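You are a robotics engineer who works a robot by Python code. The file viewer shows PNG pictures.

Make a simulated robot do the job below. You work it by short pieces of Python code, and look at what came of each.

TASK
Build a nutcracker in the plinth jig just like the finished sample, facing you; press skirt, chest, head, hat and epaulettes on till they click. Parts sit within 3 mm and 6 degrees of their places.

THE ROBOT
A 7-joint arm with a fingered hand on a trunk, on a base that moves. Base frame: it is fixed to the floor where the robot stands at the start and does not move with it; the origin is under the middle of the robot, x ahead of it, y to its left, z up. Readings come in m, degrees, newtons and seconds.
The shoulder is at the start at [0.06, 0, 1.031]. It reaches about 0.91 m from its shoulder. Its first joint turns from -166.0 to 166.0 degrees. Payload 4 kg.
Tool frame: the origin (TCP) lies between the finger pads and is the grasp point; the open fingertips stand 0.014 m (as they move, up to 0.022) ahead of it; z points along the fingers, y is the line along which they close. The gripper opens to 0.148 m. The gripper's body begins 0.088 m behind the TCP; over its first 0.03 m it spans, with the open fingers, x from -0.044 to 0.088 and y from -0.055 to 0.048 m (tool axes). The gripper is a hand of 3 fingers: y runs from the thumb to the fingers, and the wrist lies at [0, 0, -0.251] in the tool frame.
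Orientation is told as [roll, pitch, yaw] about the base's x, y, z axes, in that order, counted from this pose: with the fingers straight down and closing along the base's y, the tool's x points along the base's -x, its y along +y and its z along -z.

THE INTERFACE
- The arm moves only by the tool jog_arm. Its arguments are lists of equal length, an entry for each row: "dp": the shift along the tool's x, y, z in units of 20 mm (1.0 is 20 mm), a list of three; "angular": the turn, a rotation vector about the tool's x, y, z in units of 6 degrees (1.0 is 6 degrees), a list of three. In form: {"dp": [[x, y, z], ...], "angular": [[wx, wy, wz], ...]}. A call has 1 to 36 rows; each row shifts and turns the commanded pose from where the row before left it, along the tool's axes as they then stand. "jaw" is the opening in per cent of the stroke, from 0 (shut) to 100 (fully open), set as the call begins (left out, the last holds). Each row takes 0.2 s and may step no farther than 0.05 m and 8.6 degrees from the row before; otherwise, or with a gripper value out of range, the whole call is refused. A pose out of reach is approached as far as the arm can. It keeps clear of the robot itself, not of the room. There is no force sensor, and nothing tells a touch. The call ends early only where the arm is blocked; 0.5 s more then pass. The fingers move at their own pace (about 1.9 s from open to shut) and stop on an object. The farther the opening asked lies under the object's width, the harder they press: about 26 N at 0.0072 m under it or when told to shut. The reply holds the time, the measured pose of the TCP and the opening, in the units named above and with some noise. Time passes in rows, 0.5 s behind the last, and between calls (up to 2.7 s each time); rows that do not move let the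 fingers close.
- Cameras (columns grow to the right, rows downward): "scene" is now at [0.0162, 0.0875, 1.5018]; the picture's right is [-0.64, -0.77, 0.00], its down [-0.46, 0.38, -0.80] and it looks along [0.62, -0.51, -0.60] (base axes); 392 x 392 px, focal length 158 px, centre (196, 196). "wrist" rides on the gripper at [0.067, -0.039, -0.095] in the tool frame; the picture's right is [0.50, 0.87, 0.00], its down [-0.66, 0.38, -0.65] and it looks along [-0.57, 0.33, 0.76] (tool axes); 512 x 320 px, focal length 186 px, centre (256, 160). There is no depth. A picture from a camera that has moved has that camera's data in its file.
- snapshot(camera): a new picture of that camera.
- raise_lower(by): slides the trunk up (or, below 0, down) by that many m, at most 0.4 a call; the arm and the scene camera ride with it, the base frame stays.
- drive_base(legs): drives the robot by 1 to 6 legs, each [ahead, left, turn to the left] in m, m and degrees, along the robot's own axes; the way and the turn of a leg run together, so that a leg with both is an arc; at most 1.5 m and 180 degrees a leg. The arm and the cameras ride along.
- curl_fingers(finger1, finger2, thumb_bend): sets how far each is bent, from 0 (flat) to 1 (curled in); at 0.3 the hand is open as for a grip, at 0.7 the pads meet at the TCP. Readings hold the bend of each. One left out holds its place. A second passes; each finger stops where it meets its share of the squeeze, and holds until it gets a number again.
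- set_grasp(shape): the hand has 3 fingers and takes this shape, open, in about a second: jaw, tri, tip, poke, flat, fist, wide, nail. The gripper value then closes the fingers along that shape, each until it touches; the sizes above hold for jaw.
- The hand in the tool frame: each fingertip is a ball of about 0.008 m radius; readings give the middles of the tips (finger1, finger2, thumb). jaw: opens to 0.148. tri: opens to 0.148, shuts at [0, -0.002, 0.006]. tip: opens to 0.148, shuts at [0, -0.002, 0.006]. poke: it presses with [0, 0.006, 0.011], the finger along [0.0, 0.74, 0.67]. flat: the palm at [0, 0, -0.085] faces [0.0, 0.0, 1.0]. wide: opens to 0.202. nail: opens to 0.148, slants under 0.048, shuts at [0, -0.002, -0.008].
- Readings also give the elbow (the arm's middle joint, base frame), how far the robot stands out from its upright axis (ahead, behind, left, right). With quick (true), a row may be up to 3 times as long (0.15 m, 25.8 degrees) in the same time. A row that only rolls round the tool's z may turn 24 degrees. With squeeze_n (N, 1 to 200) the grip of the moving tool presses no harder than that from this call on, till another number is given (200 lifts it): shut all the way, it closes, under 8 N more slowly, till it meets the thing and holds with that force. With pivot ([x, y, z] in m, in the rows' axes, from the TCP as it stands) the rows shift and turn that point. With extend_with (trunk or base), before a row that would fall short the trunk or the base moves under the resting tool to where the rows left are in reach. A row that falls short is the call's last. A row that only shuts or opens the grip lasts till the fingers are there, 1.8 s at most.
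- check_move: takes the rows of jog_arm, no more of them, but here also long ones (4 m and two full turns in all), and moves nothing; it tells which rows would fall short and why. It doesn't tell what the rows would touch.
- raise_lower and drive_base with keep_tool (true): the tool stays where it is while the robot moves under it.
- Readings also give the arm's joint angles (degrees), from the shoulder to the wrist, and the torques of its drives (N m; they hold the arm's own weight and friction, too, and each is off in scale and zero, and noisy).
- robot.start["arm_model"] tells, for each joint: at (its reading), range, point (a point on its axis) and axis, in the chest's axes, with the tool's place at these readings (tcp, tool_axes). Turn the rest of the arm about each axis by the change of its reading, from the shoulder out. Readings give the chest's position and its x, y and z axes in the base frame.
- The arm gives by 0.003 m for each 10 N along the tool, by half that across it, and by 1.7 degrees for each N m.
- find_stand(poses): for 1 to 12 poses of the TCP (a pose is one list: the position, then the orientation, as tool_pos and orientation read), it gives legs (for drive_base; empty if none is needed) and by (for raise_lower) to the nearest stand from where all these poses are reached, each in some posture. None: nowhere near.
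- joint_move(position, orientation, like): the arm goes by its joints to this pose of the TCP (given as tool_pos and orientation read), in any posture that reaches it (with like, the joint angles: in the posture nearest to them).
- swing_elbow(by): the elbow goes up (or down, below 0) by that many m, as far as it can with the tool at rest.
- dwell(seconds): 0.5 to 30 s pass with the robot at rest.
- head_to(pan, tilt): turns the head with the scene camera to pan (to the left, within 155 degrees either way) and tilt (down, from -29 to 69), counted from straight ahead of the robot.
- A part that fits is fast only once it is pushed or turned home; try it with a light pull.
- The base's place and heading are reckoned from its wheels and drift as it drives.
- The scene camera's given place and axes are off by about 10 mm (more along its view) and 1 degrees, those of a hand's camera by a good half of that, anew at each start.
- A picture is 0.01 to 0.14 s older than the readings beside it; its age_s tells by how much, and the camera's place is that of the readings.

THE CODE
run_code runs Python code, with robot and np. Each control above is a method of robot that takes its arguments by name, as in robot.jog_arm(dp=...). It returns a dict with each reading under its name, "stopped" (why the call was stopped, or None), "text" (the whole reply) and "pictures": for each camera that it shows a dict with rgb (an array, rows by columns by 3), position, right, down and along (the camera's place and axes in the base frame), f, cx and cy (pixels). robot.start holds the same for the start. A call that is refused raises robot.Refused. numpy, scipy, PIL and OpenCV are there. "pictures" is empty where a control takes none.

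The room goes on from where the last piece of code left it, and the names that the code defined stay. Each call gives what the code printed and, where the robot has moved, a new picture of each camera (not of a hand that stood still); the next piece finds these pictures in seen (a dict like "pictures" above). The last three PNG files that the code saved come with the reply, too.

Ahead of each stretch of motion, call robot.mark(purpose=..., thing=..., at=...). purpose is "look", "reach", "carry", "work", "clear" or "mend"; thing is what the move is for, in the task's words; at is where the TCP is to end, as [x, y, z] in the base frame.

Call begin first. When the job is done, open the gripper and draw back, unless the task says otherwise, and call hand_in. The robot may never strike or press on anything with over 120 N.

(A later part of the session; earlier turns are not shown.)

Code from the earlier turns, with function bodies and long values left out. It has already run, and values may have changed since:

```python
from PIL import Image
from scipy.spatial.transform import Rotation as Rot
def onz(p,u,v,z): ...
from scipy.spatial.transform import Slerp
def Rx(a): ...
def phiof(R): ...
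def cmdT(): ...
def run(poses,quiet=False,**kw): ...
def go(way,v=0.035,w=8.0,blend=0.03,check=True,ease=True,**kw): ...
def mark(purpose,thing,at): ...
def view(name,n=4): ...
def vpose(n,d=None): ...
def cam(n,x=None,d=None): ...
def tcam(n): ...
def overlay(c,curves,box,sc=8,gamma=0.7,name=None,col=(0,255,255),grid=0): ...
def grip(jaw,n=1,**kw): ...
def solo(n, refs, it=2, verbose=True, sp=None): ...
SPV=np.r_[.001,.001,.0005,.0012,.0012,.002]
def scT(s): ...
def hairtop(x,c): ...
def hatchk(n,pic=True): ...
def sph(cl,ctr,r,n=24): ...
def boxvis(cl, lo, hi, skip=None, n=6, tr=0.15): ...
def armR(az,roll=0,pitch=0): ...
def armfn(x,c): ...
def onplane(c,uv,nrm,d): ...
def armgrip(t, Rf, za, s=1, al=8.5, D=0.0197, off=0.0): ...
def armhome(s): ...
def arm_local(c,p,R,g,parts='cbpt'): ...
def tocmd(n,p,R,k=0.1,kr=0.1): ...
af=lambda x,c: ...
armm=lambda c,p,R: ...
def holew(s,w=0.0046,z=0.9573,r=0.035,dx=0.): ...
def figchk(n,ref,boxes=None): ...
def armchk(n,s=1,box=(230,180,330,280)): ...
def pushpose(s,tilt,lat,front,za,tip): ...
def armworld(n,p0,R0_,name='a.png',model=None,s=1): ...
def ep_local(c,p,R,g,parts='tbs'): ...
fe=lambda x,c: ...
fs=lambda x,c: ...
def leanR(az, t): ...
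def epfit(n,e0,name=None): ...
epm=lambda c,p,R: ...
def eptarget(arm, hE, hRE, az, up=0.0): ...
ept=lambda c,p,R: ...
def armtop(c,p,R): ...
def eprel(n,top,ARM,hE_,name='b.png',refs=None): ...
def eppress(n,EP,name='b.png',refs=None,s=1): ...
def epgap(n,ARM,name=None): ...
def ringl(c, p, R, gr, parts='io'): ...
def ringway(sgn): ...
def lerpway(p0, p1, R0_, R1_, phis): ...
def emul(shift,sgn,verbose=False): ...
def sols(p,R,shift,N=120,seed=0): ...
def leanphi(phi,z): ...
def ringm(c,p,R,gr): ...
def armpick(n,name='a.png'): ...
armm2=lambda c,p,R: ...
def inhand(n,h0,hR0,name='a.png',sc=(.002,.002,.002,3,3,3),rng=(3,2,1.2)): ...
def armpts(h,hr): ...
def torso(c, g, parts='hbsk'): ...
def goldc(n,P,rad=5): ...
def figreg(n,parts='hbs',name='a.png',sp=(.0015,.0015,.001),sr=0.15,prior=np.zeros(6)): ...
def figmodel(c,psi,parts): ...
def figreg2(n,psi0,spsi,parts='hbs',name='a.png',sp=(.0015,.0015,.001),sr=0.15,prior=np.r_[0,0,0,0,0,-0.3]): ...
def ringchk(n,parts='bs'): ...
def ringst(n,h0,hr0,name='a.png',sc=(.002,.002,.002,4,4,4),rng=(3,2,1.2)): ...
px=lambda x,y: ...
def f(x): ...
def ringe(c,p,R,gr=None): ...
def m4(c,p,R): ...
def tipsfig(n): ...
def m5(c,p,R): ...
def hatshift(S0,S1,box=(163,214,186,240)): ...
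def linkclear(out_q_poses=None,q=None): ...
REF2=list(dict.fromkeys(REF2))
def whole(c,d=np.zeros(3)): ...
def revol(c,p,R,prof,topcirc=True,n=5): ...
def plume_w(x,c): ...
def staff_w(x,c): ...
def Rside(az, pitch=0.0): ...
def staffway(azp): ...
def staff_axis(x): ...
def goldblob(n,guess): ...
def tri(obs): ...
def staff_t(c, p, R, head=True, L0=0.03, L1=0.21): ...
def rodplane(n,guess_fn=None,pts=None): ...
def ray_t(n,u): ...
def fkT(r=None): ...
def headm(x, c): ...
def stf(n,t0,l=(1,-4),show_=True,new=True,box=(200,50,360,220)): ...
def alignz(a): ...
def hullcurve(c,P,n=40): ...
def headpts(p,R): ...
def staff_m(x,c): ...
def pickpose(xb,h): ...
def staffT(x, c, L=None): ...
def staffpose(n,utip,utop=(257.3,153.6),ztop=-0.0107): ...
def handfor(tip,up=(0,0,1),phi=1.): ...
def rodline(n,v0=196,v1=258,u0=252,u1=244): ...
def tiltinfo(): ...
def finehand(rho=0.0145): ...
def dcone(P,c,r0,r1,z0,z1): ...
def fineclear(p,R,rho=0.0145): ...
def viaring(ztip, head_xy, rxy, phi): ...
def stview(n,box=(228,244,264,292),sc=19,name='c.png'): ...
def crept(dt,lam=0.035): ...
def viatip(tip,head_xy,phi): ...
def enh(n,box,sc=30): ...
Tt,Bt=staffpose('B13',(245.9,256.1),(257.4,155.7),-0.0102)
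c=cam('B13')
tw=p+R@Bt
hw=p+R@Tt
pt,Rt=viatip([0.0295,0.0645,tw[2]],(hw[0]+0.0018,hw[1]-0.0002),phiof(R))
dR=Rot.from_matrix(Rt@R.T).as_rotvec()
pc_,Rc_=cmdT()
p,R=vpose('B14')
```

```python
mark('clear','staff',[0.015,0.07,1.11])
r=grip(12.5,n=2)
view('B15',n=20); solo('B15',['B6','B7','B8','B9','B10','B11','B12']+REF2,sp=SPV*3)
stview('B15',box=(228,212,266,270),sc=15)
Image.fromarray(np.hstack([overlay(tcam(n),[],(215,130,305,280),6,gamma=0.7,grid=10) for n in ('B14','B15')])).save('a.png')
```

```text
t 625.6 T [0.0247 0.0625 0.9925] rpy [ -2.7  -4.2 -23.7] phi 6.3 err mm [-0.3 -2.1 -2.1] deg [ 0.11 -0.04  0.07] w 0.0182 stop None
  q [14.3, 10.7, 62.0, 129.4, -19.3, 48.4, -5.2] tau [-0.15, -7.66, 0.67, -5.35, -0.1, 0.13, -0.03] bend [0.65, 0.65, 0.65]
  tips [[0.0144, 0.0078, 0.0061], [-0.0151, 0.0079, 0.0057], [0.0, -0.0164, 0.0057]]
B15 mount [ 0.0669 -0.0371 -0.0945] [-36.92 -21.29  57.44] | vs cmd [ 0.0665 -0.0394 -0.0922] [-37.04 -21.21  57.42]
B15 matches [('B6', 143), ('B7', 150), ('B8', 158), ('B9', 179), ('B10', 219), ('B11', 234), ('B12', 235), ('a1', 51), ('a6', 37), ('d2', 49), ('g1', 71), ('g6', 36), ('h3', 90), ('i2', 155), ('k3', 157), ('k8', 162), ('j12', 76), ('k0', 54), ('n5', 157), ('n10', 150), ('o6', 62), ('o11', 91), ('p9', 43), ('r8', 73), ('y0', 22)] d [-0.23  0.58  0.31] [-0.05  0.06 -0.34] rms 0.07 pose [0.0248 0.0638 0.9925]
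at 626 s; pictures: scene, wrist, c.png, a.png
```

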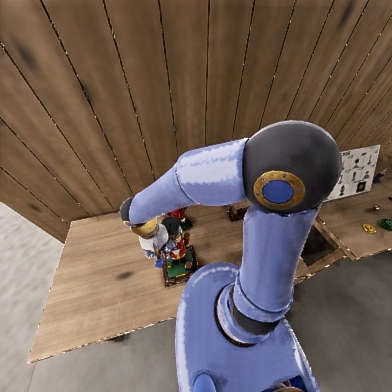

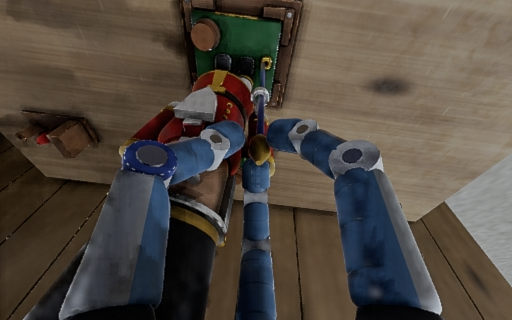

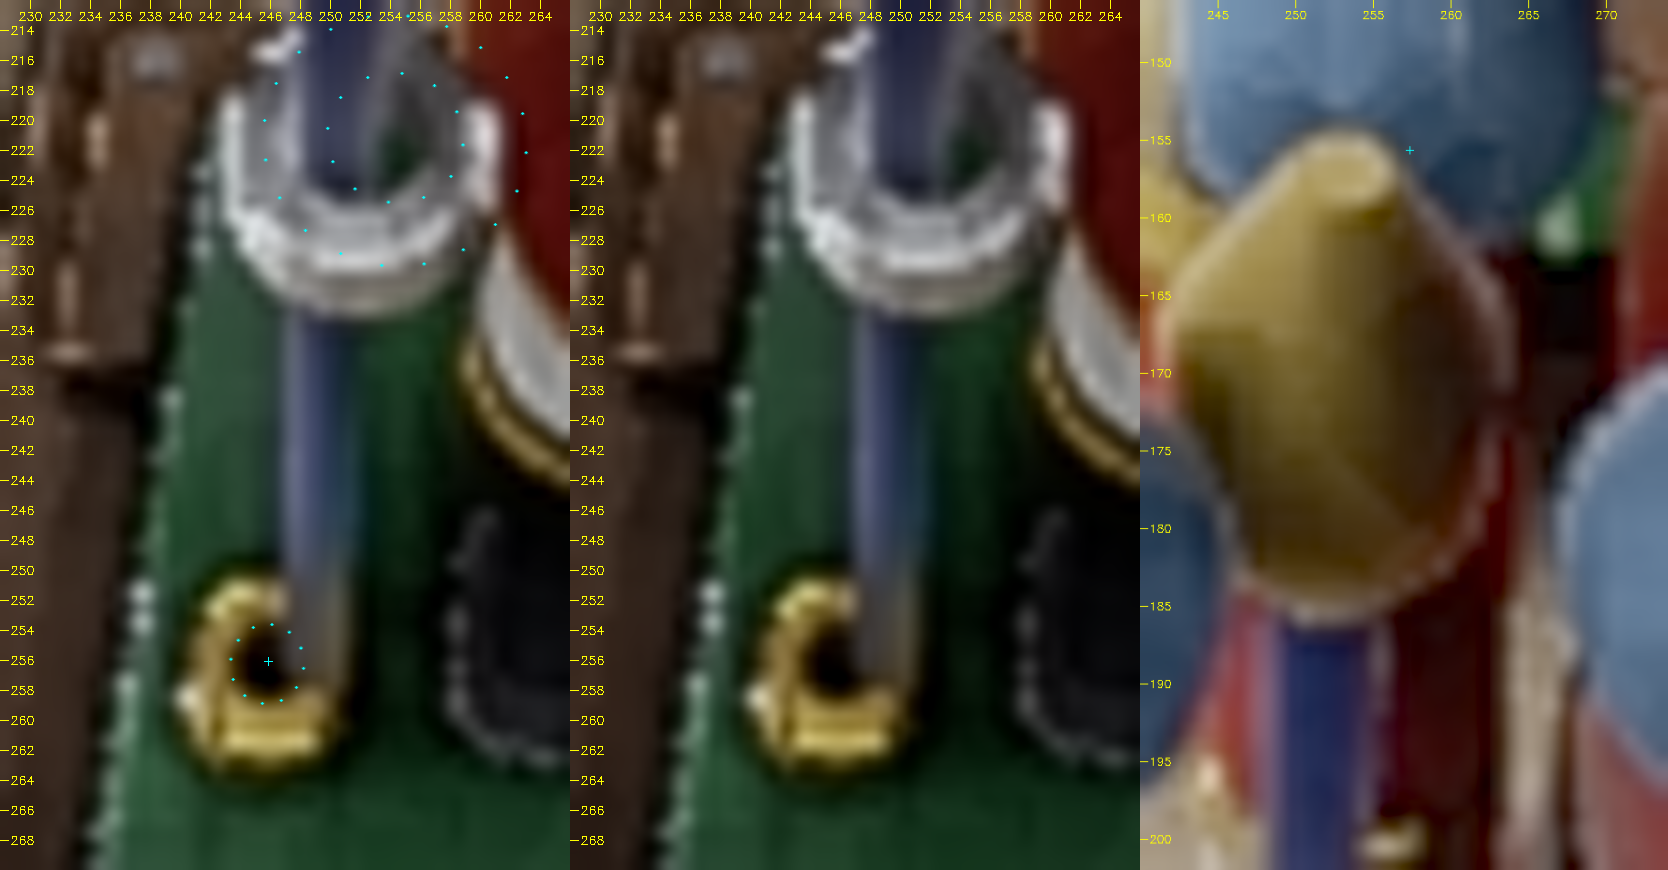

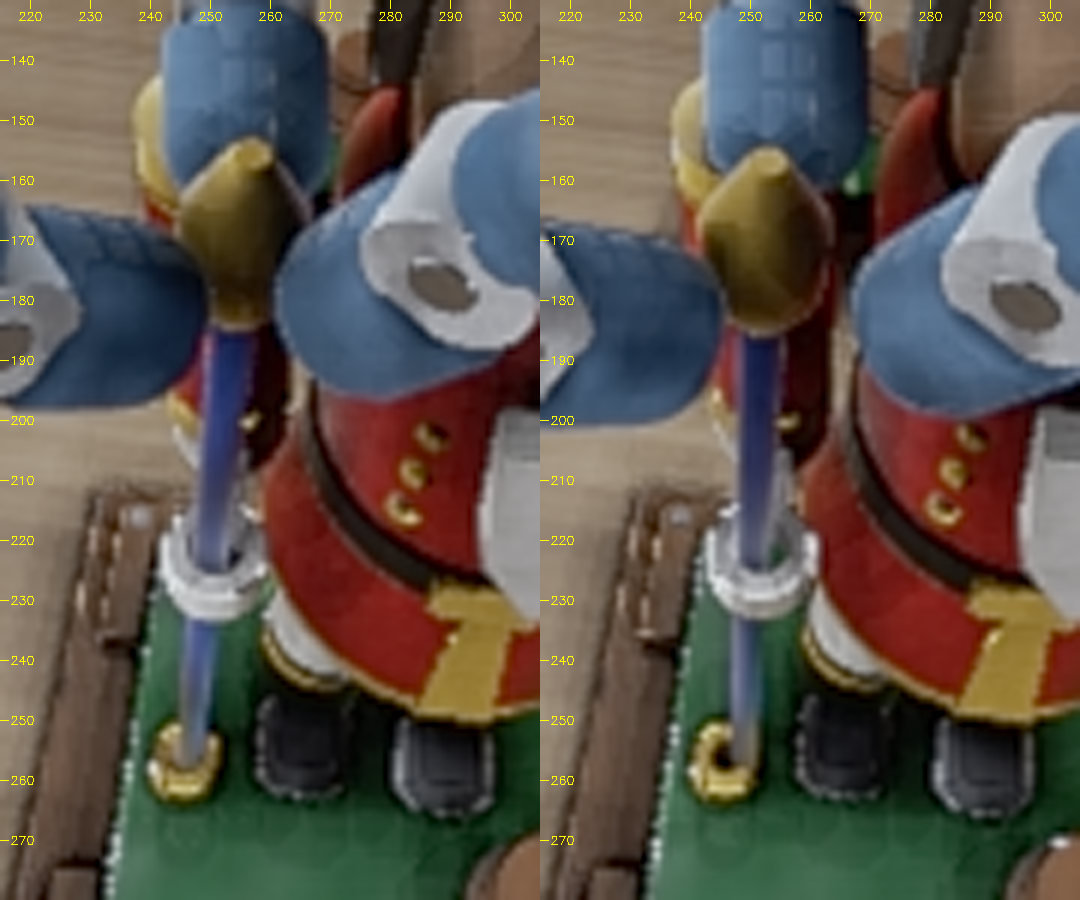

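```python
mark('mend','staff',[0.025,0.063,0.991])
p,R=vpose('B15'); pc_,Rc_=cmdT()
dR=Rx(-2.0); piv=p+R@[0,0,0.006]
pt=piv+[0.0002,-0.0004,0.0027]-dR@R@[0,0,0.006]; print(pt-p,(dR@R)[:,2],fineclear(pt,dR@R,0.017))
r=go([(pc_+(pt-p),dR@Rc_)],v=0.003,w=1.5,ease=False)
r=grip(0,n=1,squeeze_n=3); r=grip(0,n=1)
view('B16',n=20); solo('B16',['B6','B7','B8','B9','B10','B11','B12']+REF2,sp=SPV*3)
stview('B16',box=(226,212,264,270),sc=15); p,R=vpose('B16'); print(fineclear(p,R))
Image.fromarray(enh('B16',(231,234,257,268))).save('a.png')
```

```text
[ 0.0002 -0.0002  0.0027] [ 0.0463 -0.1082 -0.993 ] {'hat': (1.7, -85), 'hair': (3.2, -13), 'ep': (3.6, 6), 'cap': (3.3, 6)}
t 626.4 T [0.0243 0.0623 0.9955] rpy [ -4.5  -4.8 -23.5] phi 6.5 err mm [-0.9 -2.1 -1.8] deg [0.23 0.13 0.12] w 0.0181 stop None
  q [12.3, 11.6, 61.4, 128.2, -20.9, 51.0, -3.2] tau [-0.34, -7.66, 0.66, -5.36, -0.19, 0.19, -0.01] bend [0.65, 0.65, 0.65]
t 627.4 T [0.0241 0.0622 0.9953] rpy [ -4.5  -4.8 -23.5] phi 6.5 err mm [-1.2 -2.2 -2. ] deg [0.23 0.13 0.12] w 0.011 stop None
  q [12.3, 11.6, 61.3, 128.3, -20.9, 51.0, -3.2] tau [-0.13, -7.87, 0.69, -5.3, -0.11, 0.17, -0.03] bend [0.67, 0.67, 0.67]
  tips [[0.0115, 0.0065, 0.0056], [-0.013, 0.0072, 0.0065], [0.0005, -0.0138, 0.0059]]
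t 627.7 T [0.0241 0.0622 0.9953] rpy [ -4.5  -4.8 -23.5] phi 6.5 err mm [-1.2 -2.2 -2. ] deg [0.23 0.13 0.12] w 0.0111 stop None
  q [12.3, 11.6, 61.3, 128.3, -20.9, 51.0, -3.2] tau [-0.16, -8.09, 0.73, -5.38, -0.11, 0.18, -0.03] bend [0.67, 0.67, 0.67]
  tips [[0.012, 0.0062, 0.0062], [-0.013, 0.0072, 0.0065], [0.0005, -0.0138, 0.0059]]
B16 mount [ 0.0668 -0.0371 -0.0949] [-36.97 -21.37  57.49] | vs cmd [ 0.0668 -0.0399 -0.0929] [-37.03 -21.07  57.47]
B16 matches [('B6', 145), ('B7', 153), ('B8', 164), ('B9', 186), ('B10', 234), ('B11', 244), ('B12', 245), ('a1', 53), ('a6', 38), ('d2', 48), ('g1', 73), ('g6', 47), ('h3', 89), ('i2', 161), ('k3', 157), ('k8', 154), ('j12', 75), ('k0', 62), ('n5', 167), ('n10', 146), ('o6', 67), ('o11', 100), ('p9', 39), ('r8', 71), ('y0', 20)] d [-0.33  0.53 -0.14] [-0.04  0.06 -0.31] rms 0.07 pose [0.0242 0.0634 0.995 ]
{'hat': (1.5, -85), 'hair': (3.9, -13), 'ep': (4.8, 6), 'cap': (5.8, 6)}
at 628 s; pictures: scene, wrist, c.png, a.png
```

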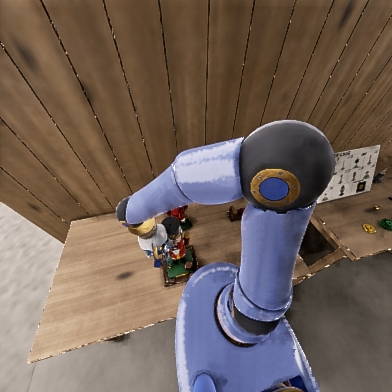

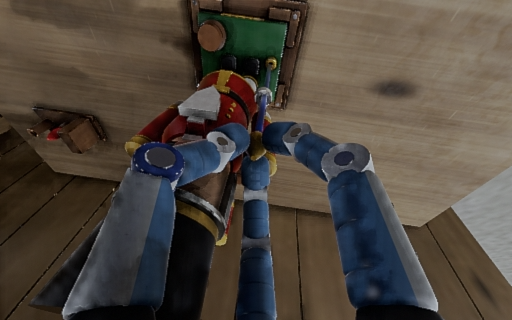

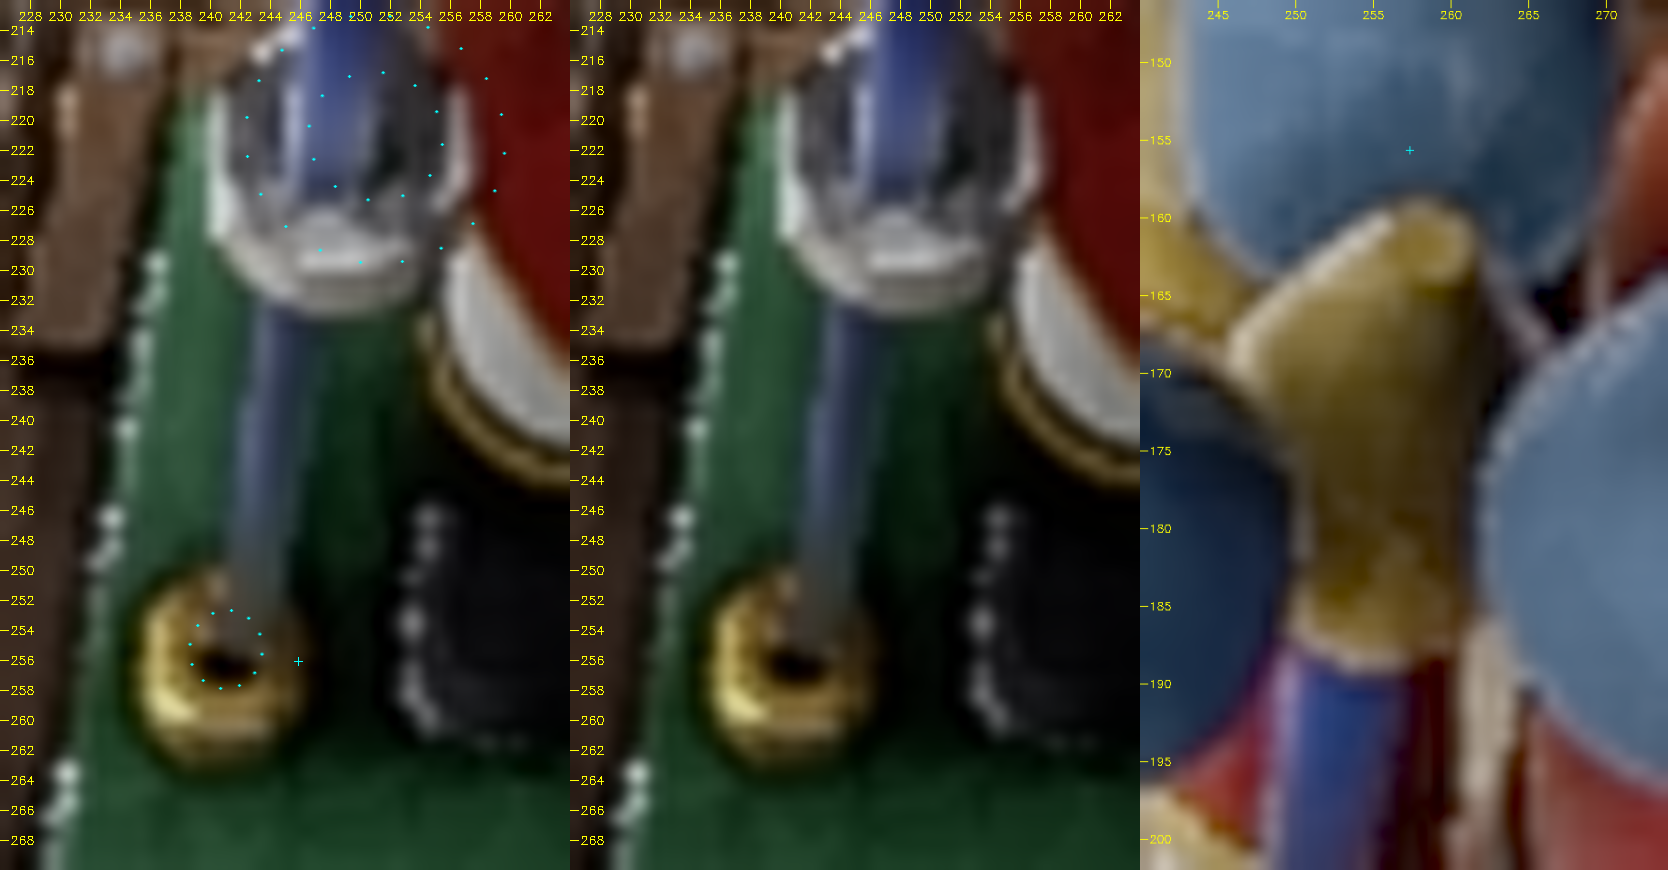

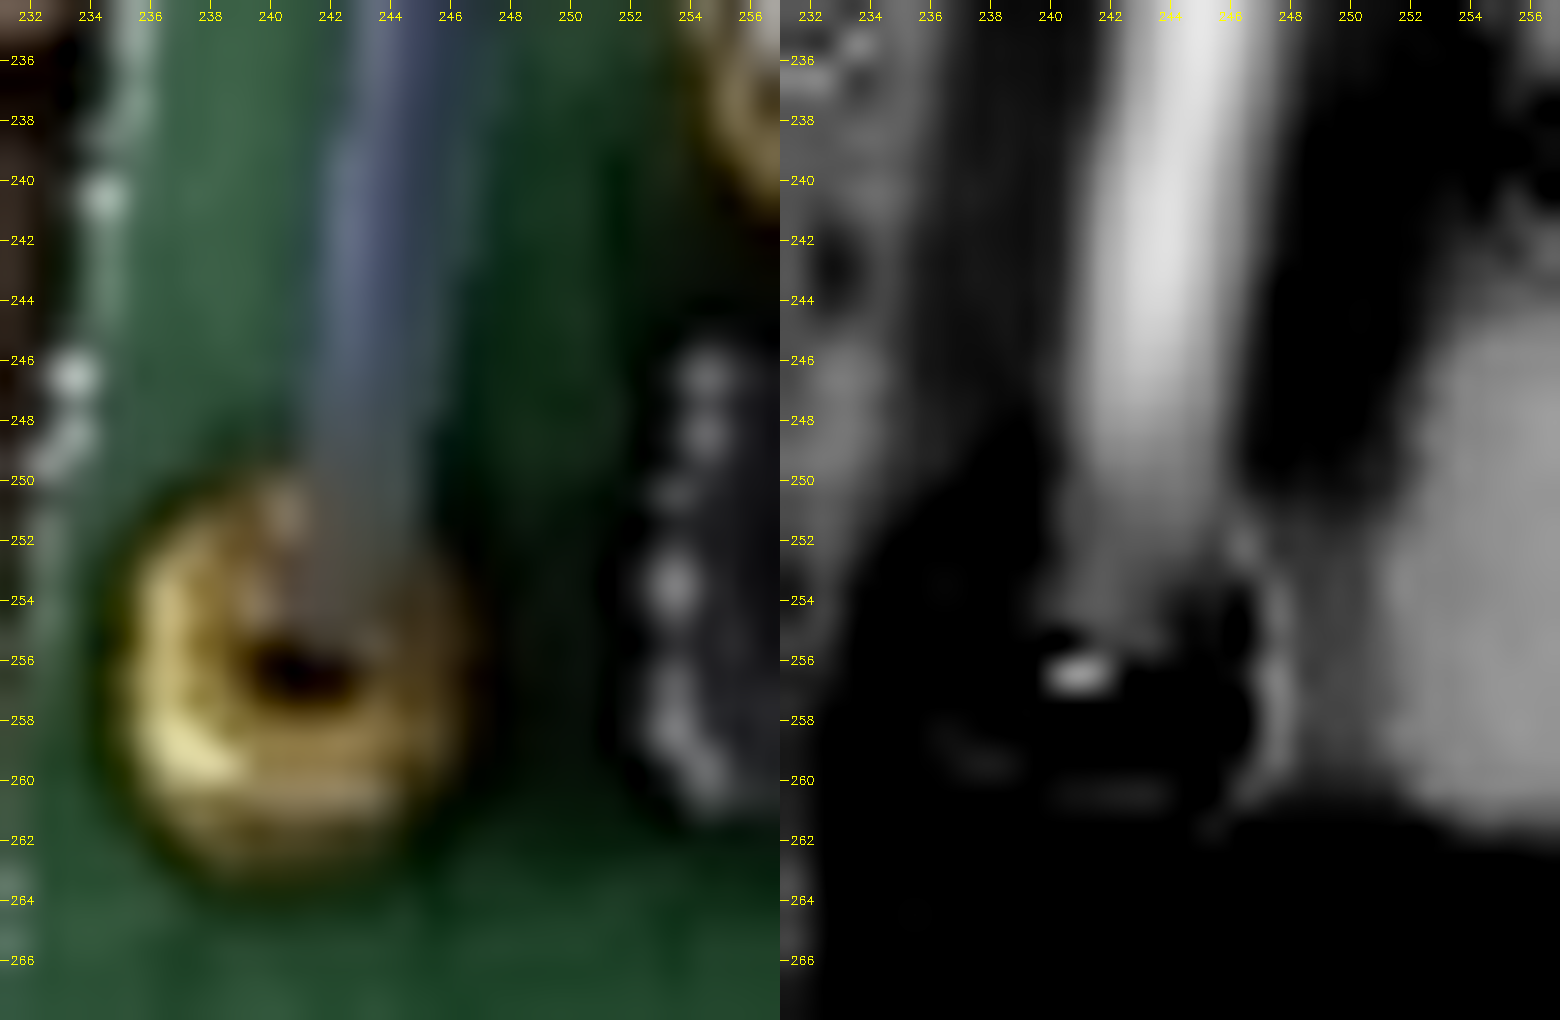

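```python
Tt,Bt=staffpose('B16',(242.4,253.5),(258.3,161.7),-0.0060); tiltinfo()
p,R=vpose('B16'); c=cam('B16'); tw=p+R@Bt; hw=p+R@Tt; print(tw,hw,onz(c,241.0,255.3,0.7865),onz(c,248.6,221.2,0.9046))
def swing(n,tip,head,dz):
    p,R=vpose(n); piv=p+R@(Tt+(Bt-Tt)*0.055); tw=p+R@Bt
    a=piv-tw; a/=np.linalg.norm(a); h=np.r_[head,piv[2]+dz]; b=h-np.r_[tip,tw[2]+dz]; b/=np.linalg.norm(b)
    v_=np.cross(a,b); dR=Rot.from_rotvec(v_).as_matrix(); pt=h+dR@(p-piv)
    print('shift',np.round((pt-p)*1e3,2),'turn',np.round(np.degrees(v_),2),fineclear(pt,dR@R))
    pc_,Rc_=cmdT(); return pc_+(pt-p),dR@Rc_
pn,Rn=swing('B16',(0.0296,0.0646),(0.0266,0.0628),0.0008)
pc_,Rc_=cmdT(); Rm=Slerp([0,1],Rot.from_matrix([Rc_,Rn]))
r=run([(pc_+(pn-pc_)*[0.3,0.3,1],Rm(0.3).as_matrix()),(pn,Rn)])
view('B17',n=20); solo('B17',['B6','B7','B8','B9','B10','B11','B12']+REF2,sp=SPV*3)
stview('B17',box=(226,212,264,270),sc=15); p,R=vpose('B17'); print(p+R@Bt,p+R@Tt,fineclear(p,R))
Image.fromarray(enh('B17',(231,234,257,268))).save('a.png')
```

```text
top [-0.1 -1.4 -6. ] tip [  9.   19.7 209.8] tilt 6.06 az 66.5
[0.0332 0.0627 0.7843] [0.0235 0.0628 1.0011] [0.0299 0.0644 0.7865] [0.0289 0.0621 0.9046]
shift [ 2.77 -0.02  0.8 ] turn [0.53 1.74 0.02] {'hat': (0.7, -85), 'hair': (0.8, -14), 'ep': (4.0, 6), 'cap': (3.9, 6)}
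t 628.6 T [0.0281 0.0631 0.9941] rpy [ -4.9  -3.1 -23.5] phi 6.5 err mm [ 0.1 -1.3 -4. ] deg [0.01 0.11 0.07] w 0.0111 stop None
  q [12.9, 13.3, 61.0, 126.9, -20.4, 52.1, -4.8] tau [0.0, -8.36, 0.82, -5.49, 0.01, 0.28, -0.06] bend [0.67, 0.67, 0.67]
B17 mount [ 0.0662 -0.0385 -0.096 ] [-37.09 -21.19  57.38] | vs cmd [ 0.0657 -0.0393 -0.092 ] [-37.03 -21.09  57.33]
B17 matches [('B6', 143), ('B7', 148), ('B8', 161), ('B9', 179), ('B10', 229), ('B11', 237), ('B12', 238), ('a1', 52), ('a6', 33), ('d2', 47), ('g1', 76), ('g6', 43), ('h3', 90), ('i2', 153), ('k3', 155), ('k8', 161), ('j12', 80), ('k0', 63), ('n5', 165), ('n10', 150), ('o6', 66), ('o11', 94), ('p9', 42), ('r8', 76), ('y0', 22)] d [-0.87  0.61  0.66] [-0.01 -0.06 -0.32] rms 0.07 pose [0.0276 0.0639 0.9952]
[0.0308 0.0647 0.7844] [0.0271 0.0632 1.0013] {'hat': (0.2, -85), 'hair': (0.5, -14), 'ep': (3.2, 6), 'cap': (3.0, 6)}
at 629 s; pictures: scene, wrist, c.png, a.png
```

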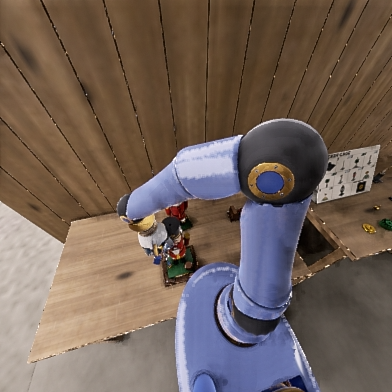

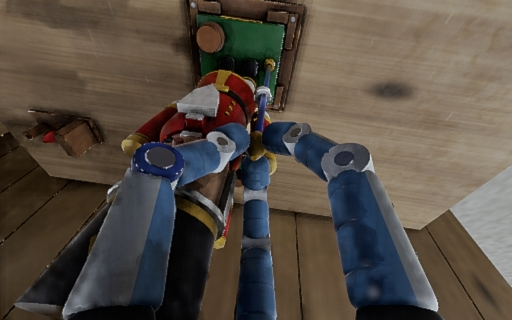

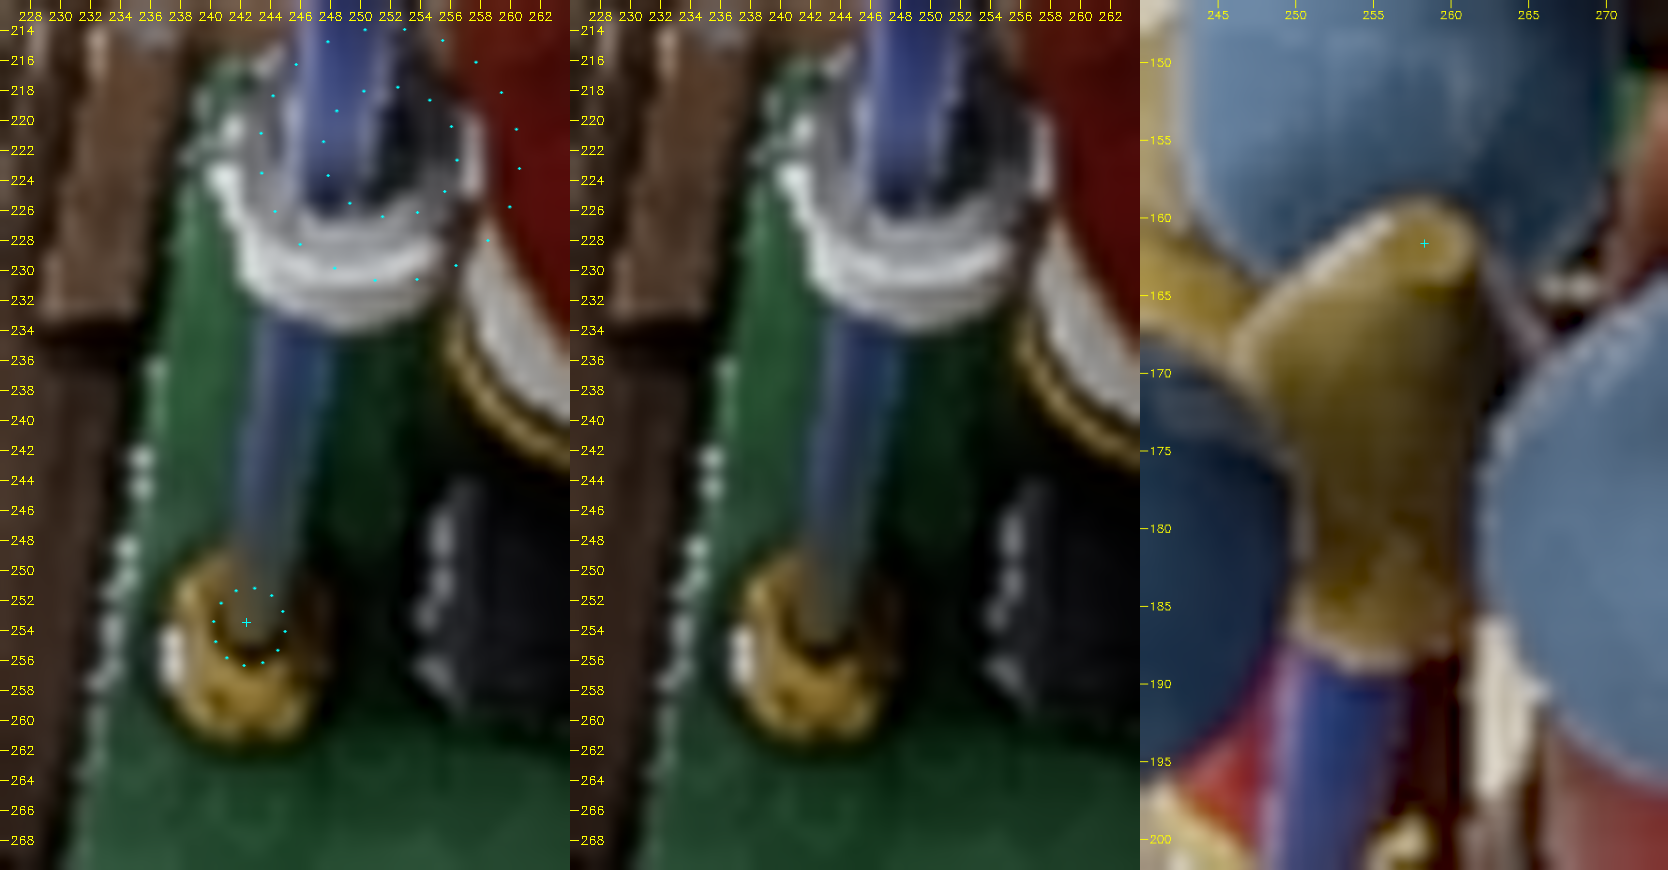

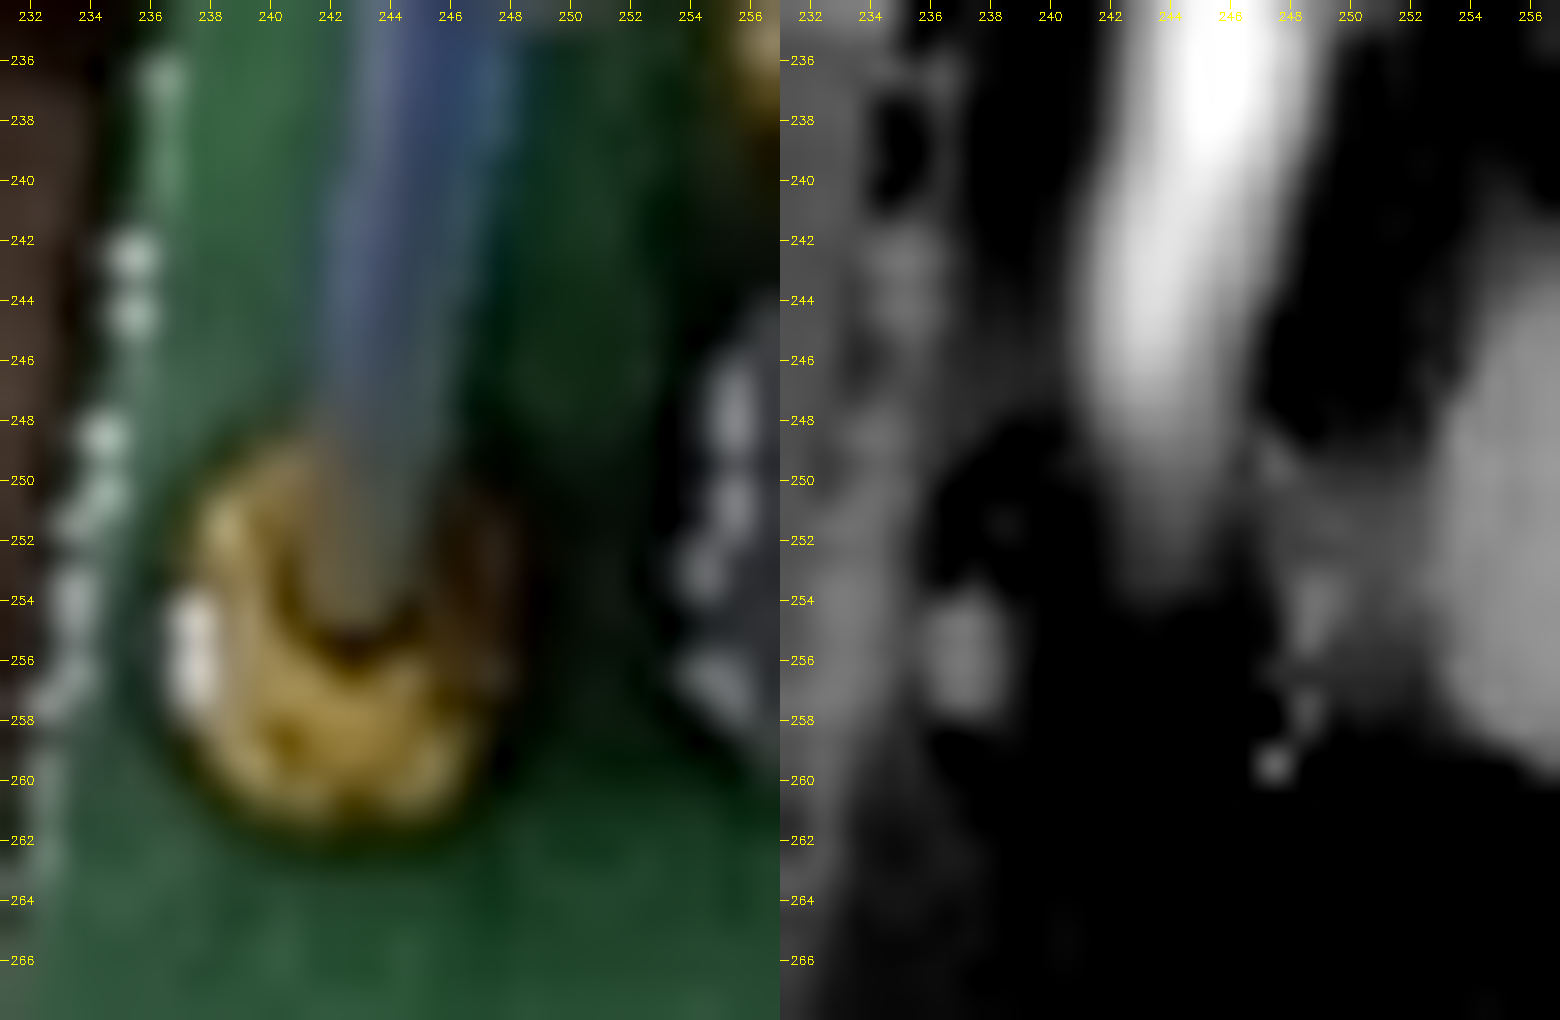

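```python
Tt,Bt=staffpose('B17',(242.9,253.1),(258.3,161.6),-0.0060); tiltinfo()
p,R=vpose('B17'); tw=p+R@Bt; piv=p+R@(Tt+(Bt-Tt)*0.055); print(tw,piv)
pn,Rn=swing('B17',tw[:2]+[-0.0014,0.0005],piv[:2],0)
r=run([(pn+[0,0,-0.0003],Rn),(pn+[0,0,-0.0014],Rn),(pn+[0,0,-0.0029],Rn)])
view('B18',n=20); solo('B18',['B6','B7','B8','B9','B10','B11','B12']+REF2,sp=SPV*3)
stview('B18',box=(226,212,264,270),sc=15); p,R=vpose('B18'); print(p+R@Bt,p+R@Tt,fineclear(p,R))
Image.fromarray(enh('B18',(231,234,257,268))).save('a.png')
```

```text
top [-0.2 -1.3 -6. ] tip [  8.1  19.3 209.9] tilt 5.89 az 68.0
[0.0314 0.064  0.7844] [0.0274 0.0632 0.9894]
shift [ 0.04 -0.01  0.  ] turn [0.14 0.39 0.  ] {'hat': (0.0, -85), 'hair': (0.3, -14), 'ep': (3.2, 6), 'cap': (2.9, 6)}
t 629.4 T [0.0282 0.0637 0.9929] rpy [ -4.8  -3.  -23.6] phi 6.4 err mm [ 0.2 -0.7 -2.3] deg [ 0.01 -0.23 -0.03] w 0.0111 stop None
  q [12.5, 13.6, 60.8, 127.0, -20.8, 51.8, -4.4] tau [-0.17, -8.7, 0.82, -5.12, -0.11, 0.11, -0.03] bend [0.67, 0.67, 0.67]
B18 mount [ 0.0666 -0.0383 -0.0943] [-37.06 -21.36  57.2 ] | vs cmd [ 0.0666 -0.0387 -0.0917] [-37.24 -21.51  57.22]
B18 matches [('B6', 141), ('B7', 148), ('B8', 168), ('B9', 183), ('B10', 227), ('B11', 240), ('B12', 246), ('a1', 54), ('a6', 33), ('d2', 47), ('g1', 76), ('g6', 42), ('h3', 89), ('i2', 156), ('k3', 161), ('k8', 159), ('j12', 78), ('k0', 62), ('n5', 165), ('n10', 153), ('o6', 65), ('o11', 93), ('p9', 42), ('r8', 76), ('y0', 21)] d [-0.61  0.12  0.5 ] [-0.01  0.07 -0.26] rms 0.07 pose [0.0279 0.064  0.9931]
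[0.0313 0.0642 0.7822] [0.0275 0.0633 0.9991] {'hat': (-1.0, -85), 'hair': (0.2, -14), 'ep': (1.1, 6), 'cap': (1.4, 6)}
at 629 s; pictures: scene, wrist, c.png, a.png
```

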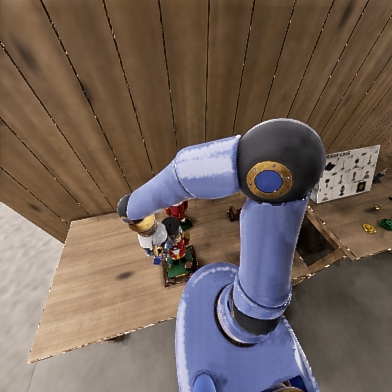

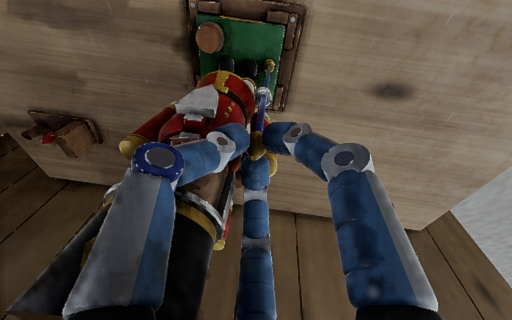

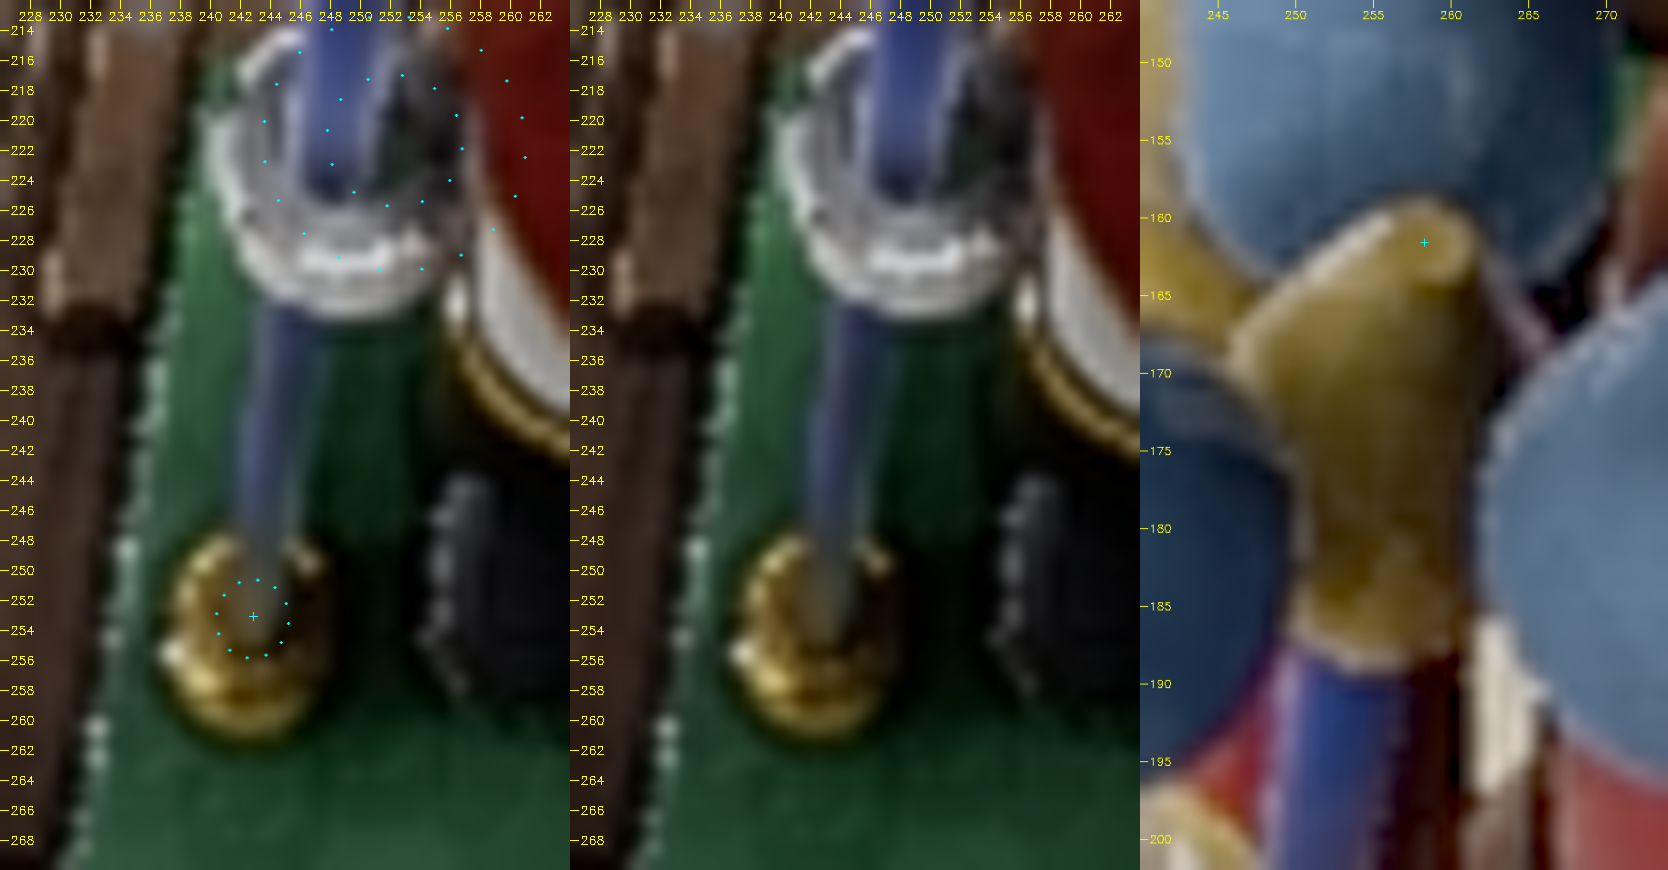

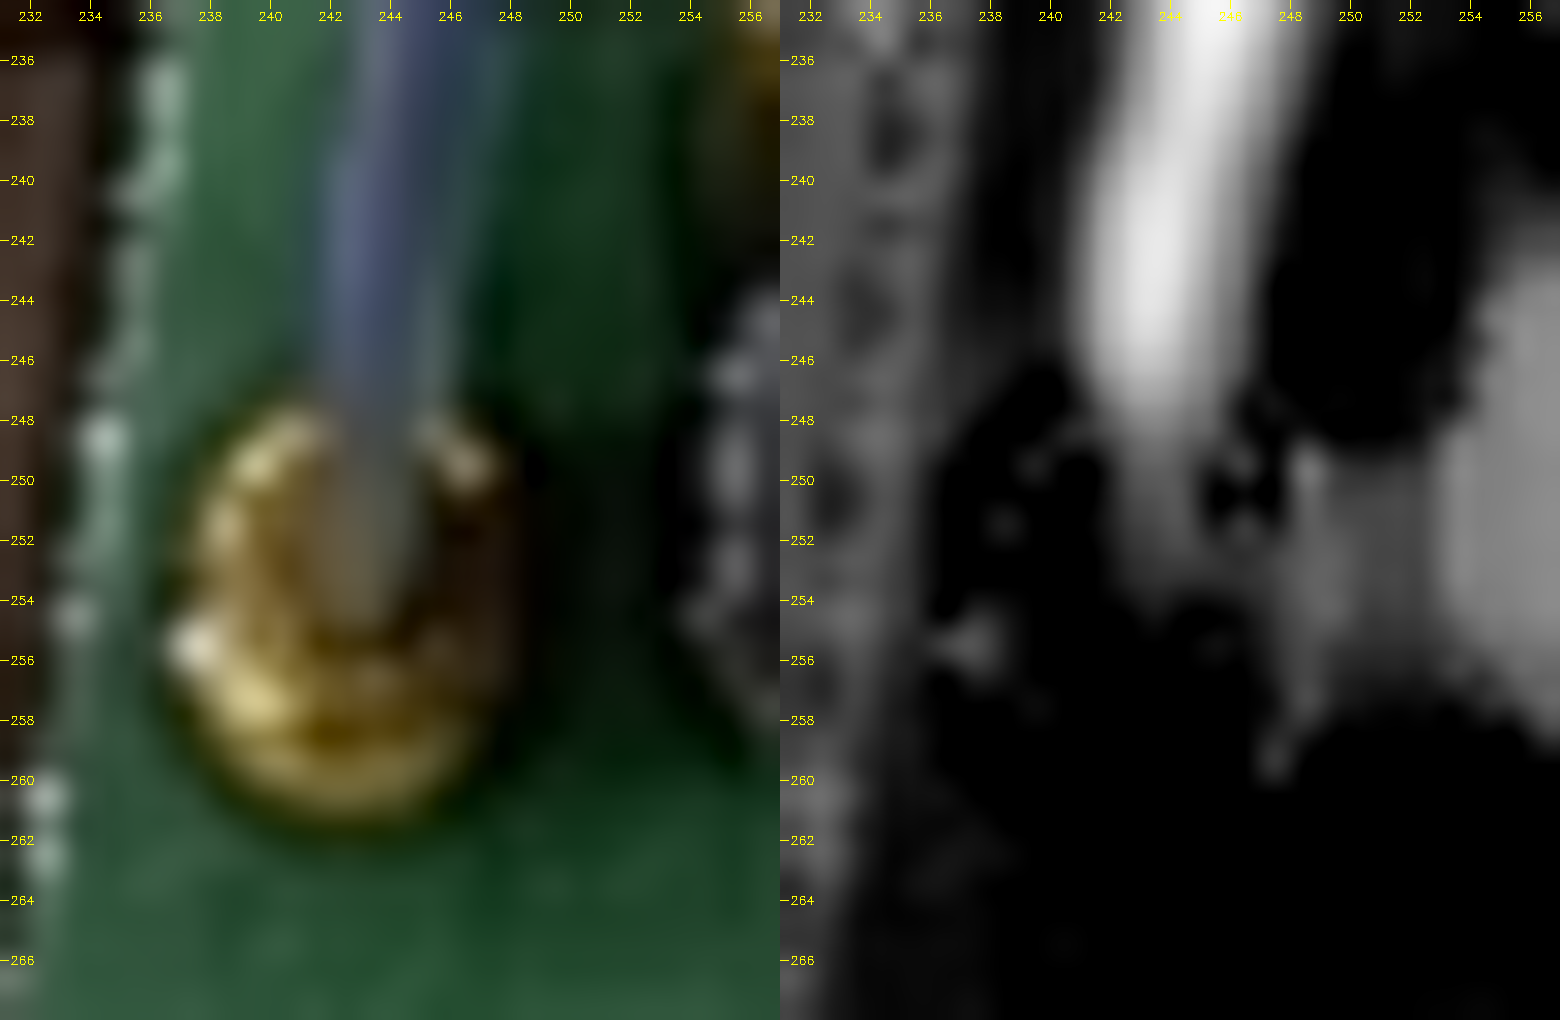

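```python
mark('clear','staff',[0.01,0.075,1.11])
r=grip(10.8,n=2)
view('B19',n=20); solo('B19',['B6','B7','B8','B9','B10','B11','B12']+REF2,sp=SPV*3)
stview('B19',box=(226,212,264,270),sc=15)
Image.fromarray(np.hstack([overlay(tcam(n),[],(215,130,305,280),6,gamma=0.7,grid=10) for n in ('B18','B19')])).save('a.png')
```

```text
t 630.4 T [0.0282 0.0636 0.993 ] rpy [ -4.8  -3.  -23.6] phi 6.4 err mm [ 0.2 -0.8 -2.2] deg [ 0.01 -0.23 -0.03] w 0.0154 stop None
  q [12.5, 13.6, 60.8, 127.0, -20.8, 51.8, -4.4] tau [-0.12, -8.72, 0.87, -5.29, -0.09, 0.19, -0.04] bend [0.65, 0.66, 0.66]
  tips [[0.0146, 0.0077, 0.0058], [-0.014, 0.0082, 0.0067], [-0.0003, -0.0157, 0.0058]]
B19 mount [ 0.0666 -0.0382 -0.0944] [-37.07 -21.37  57.23] | vs cmd [ 0.0666 -0.0388 -0.0918] [-37.26 -21.52  57.24]
B19 matches [('B6', 137), ('B7', 143), ('B8', 158), ('B9', 175), ('B10', 220), ('B11', 231), ('B12', 237), ('a1', 52), ('a6', 33), ('d2', 47), ('g1', 74), ('g6', 35), ('h3', 89), ('i2', 153), ('k3', 160), ('k8', 165), ('j12', 78), ('k0', 54), ('n5', 160), ('n10', 153), ('o6', 60), ('o11', 91), ('p9', 43), ('r8', 80), ('y0', 23)] d [-0.56  0.16  0.45] [-0.01  0.06 -0.27] rms 0.07 pose [0.028  0.064  0.9931]
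at 630 s; pictures: scene, wrist, c.png, a.png
```

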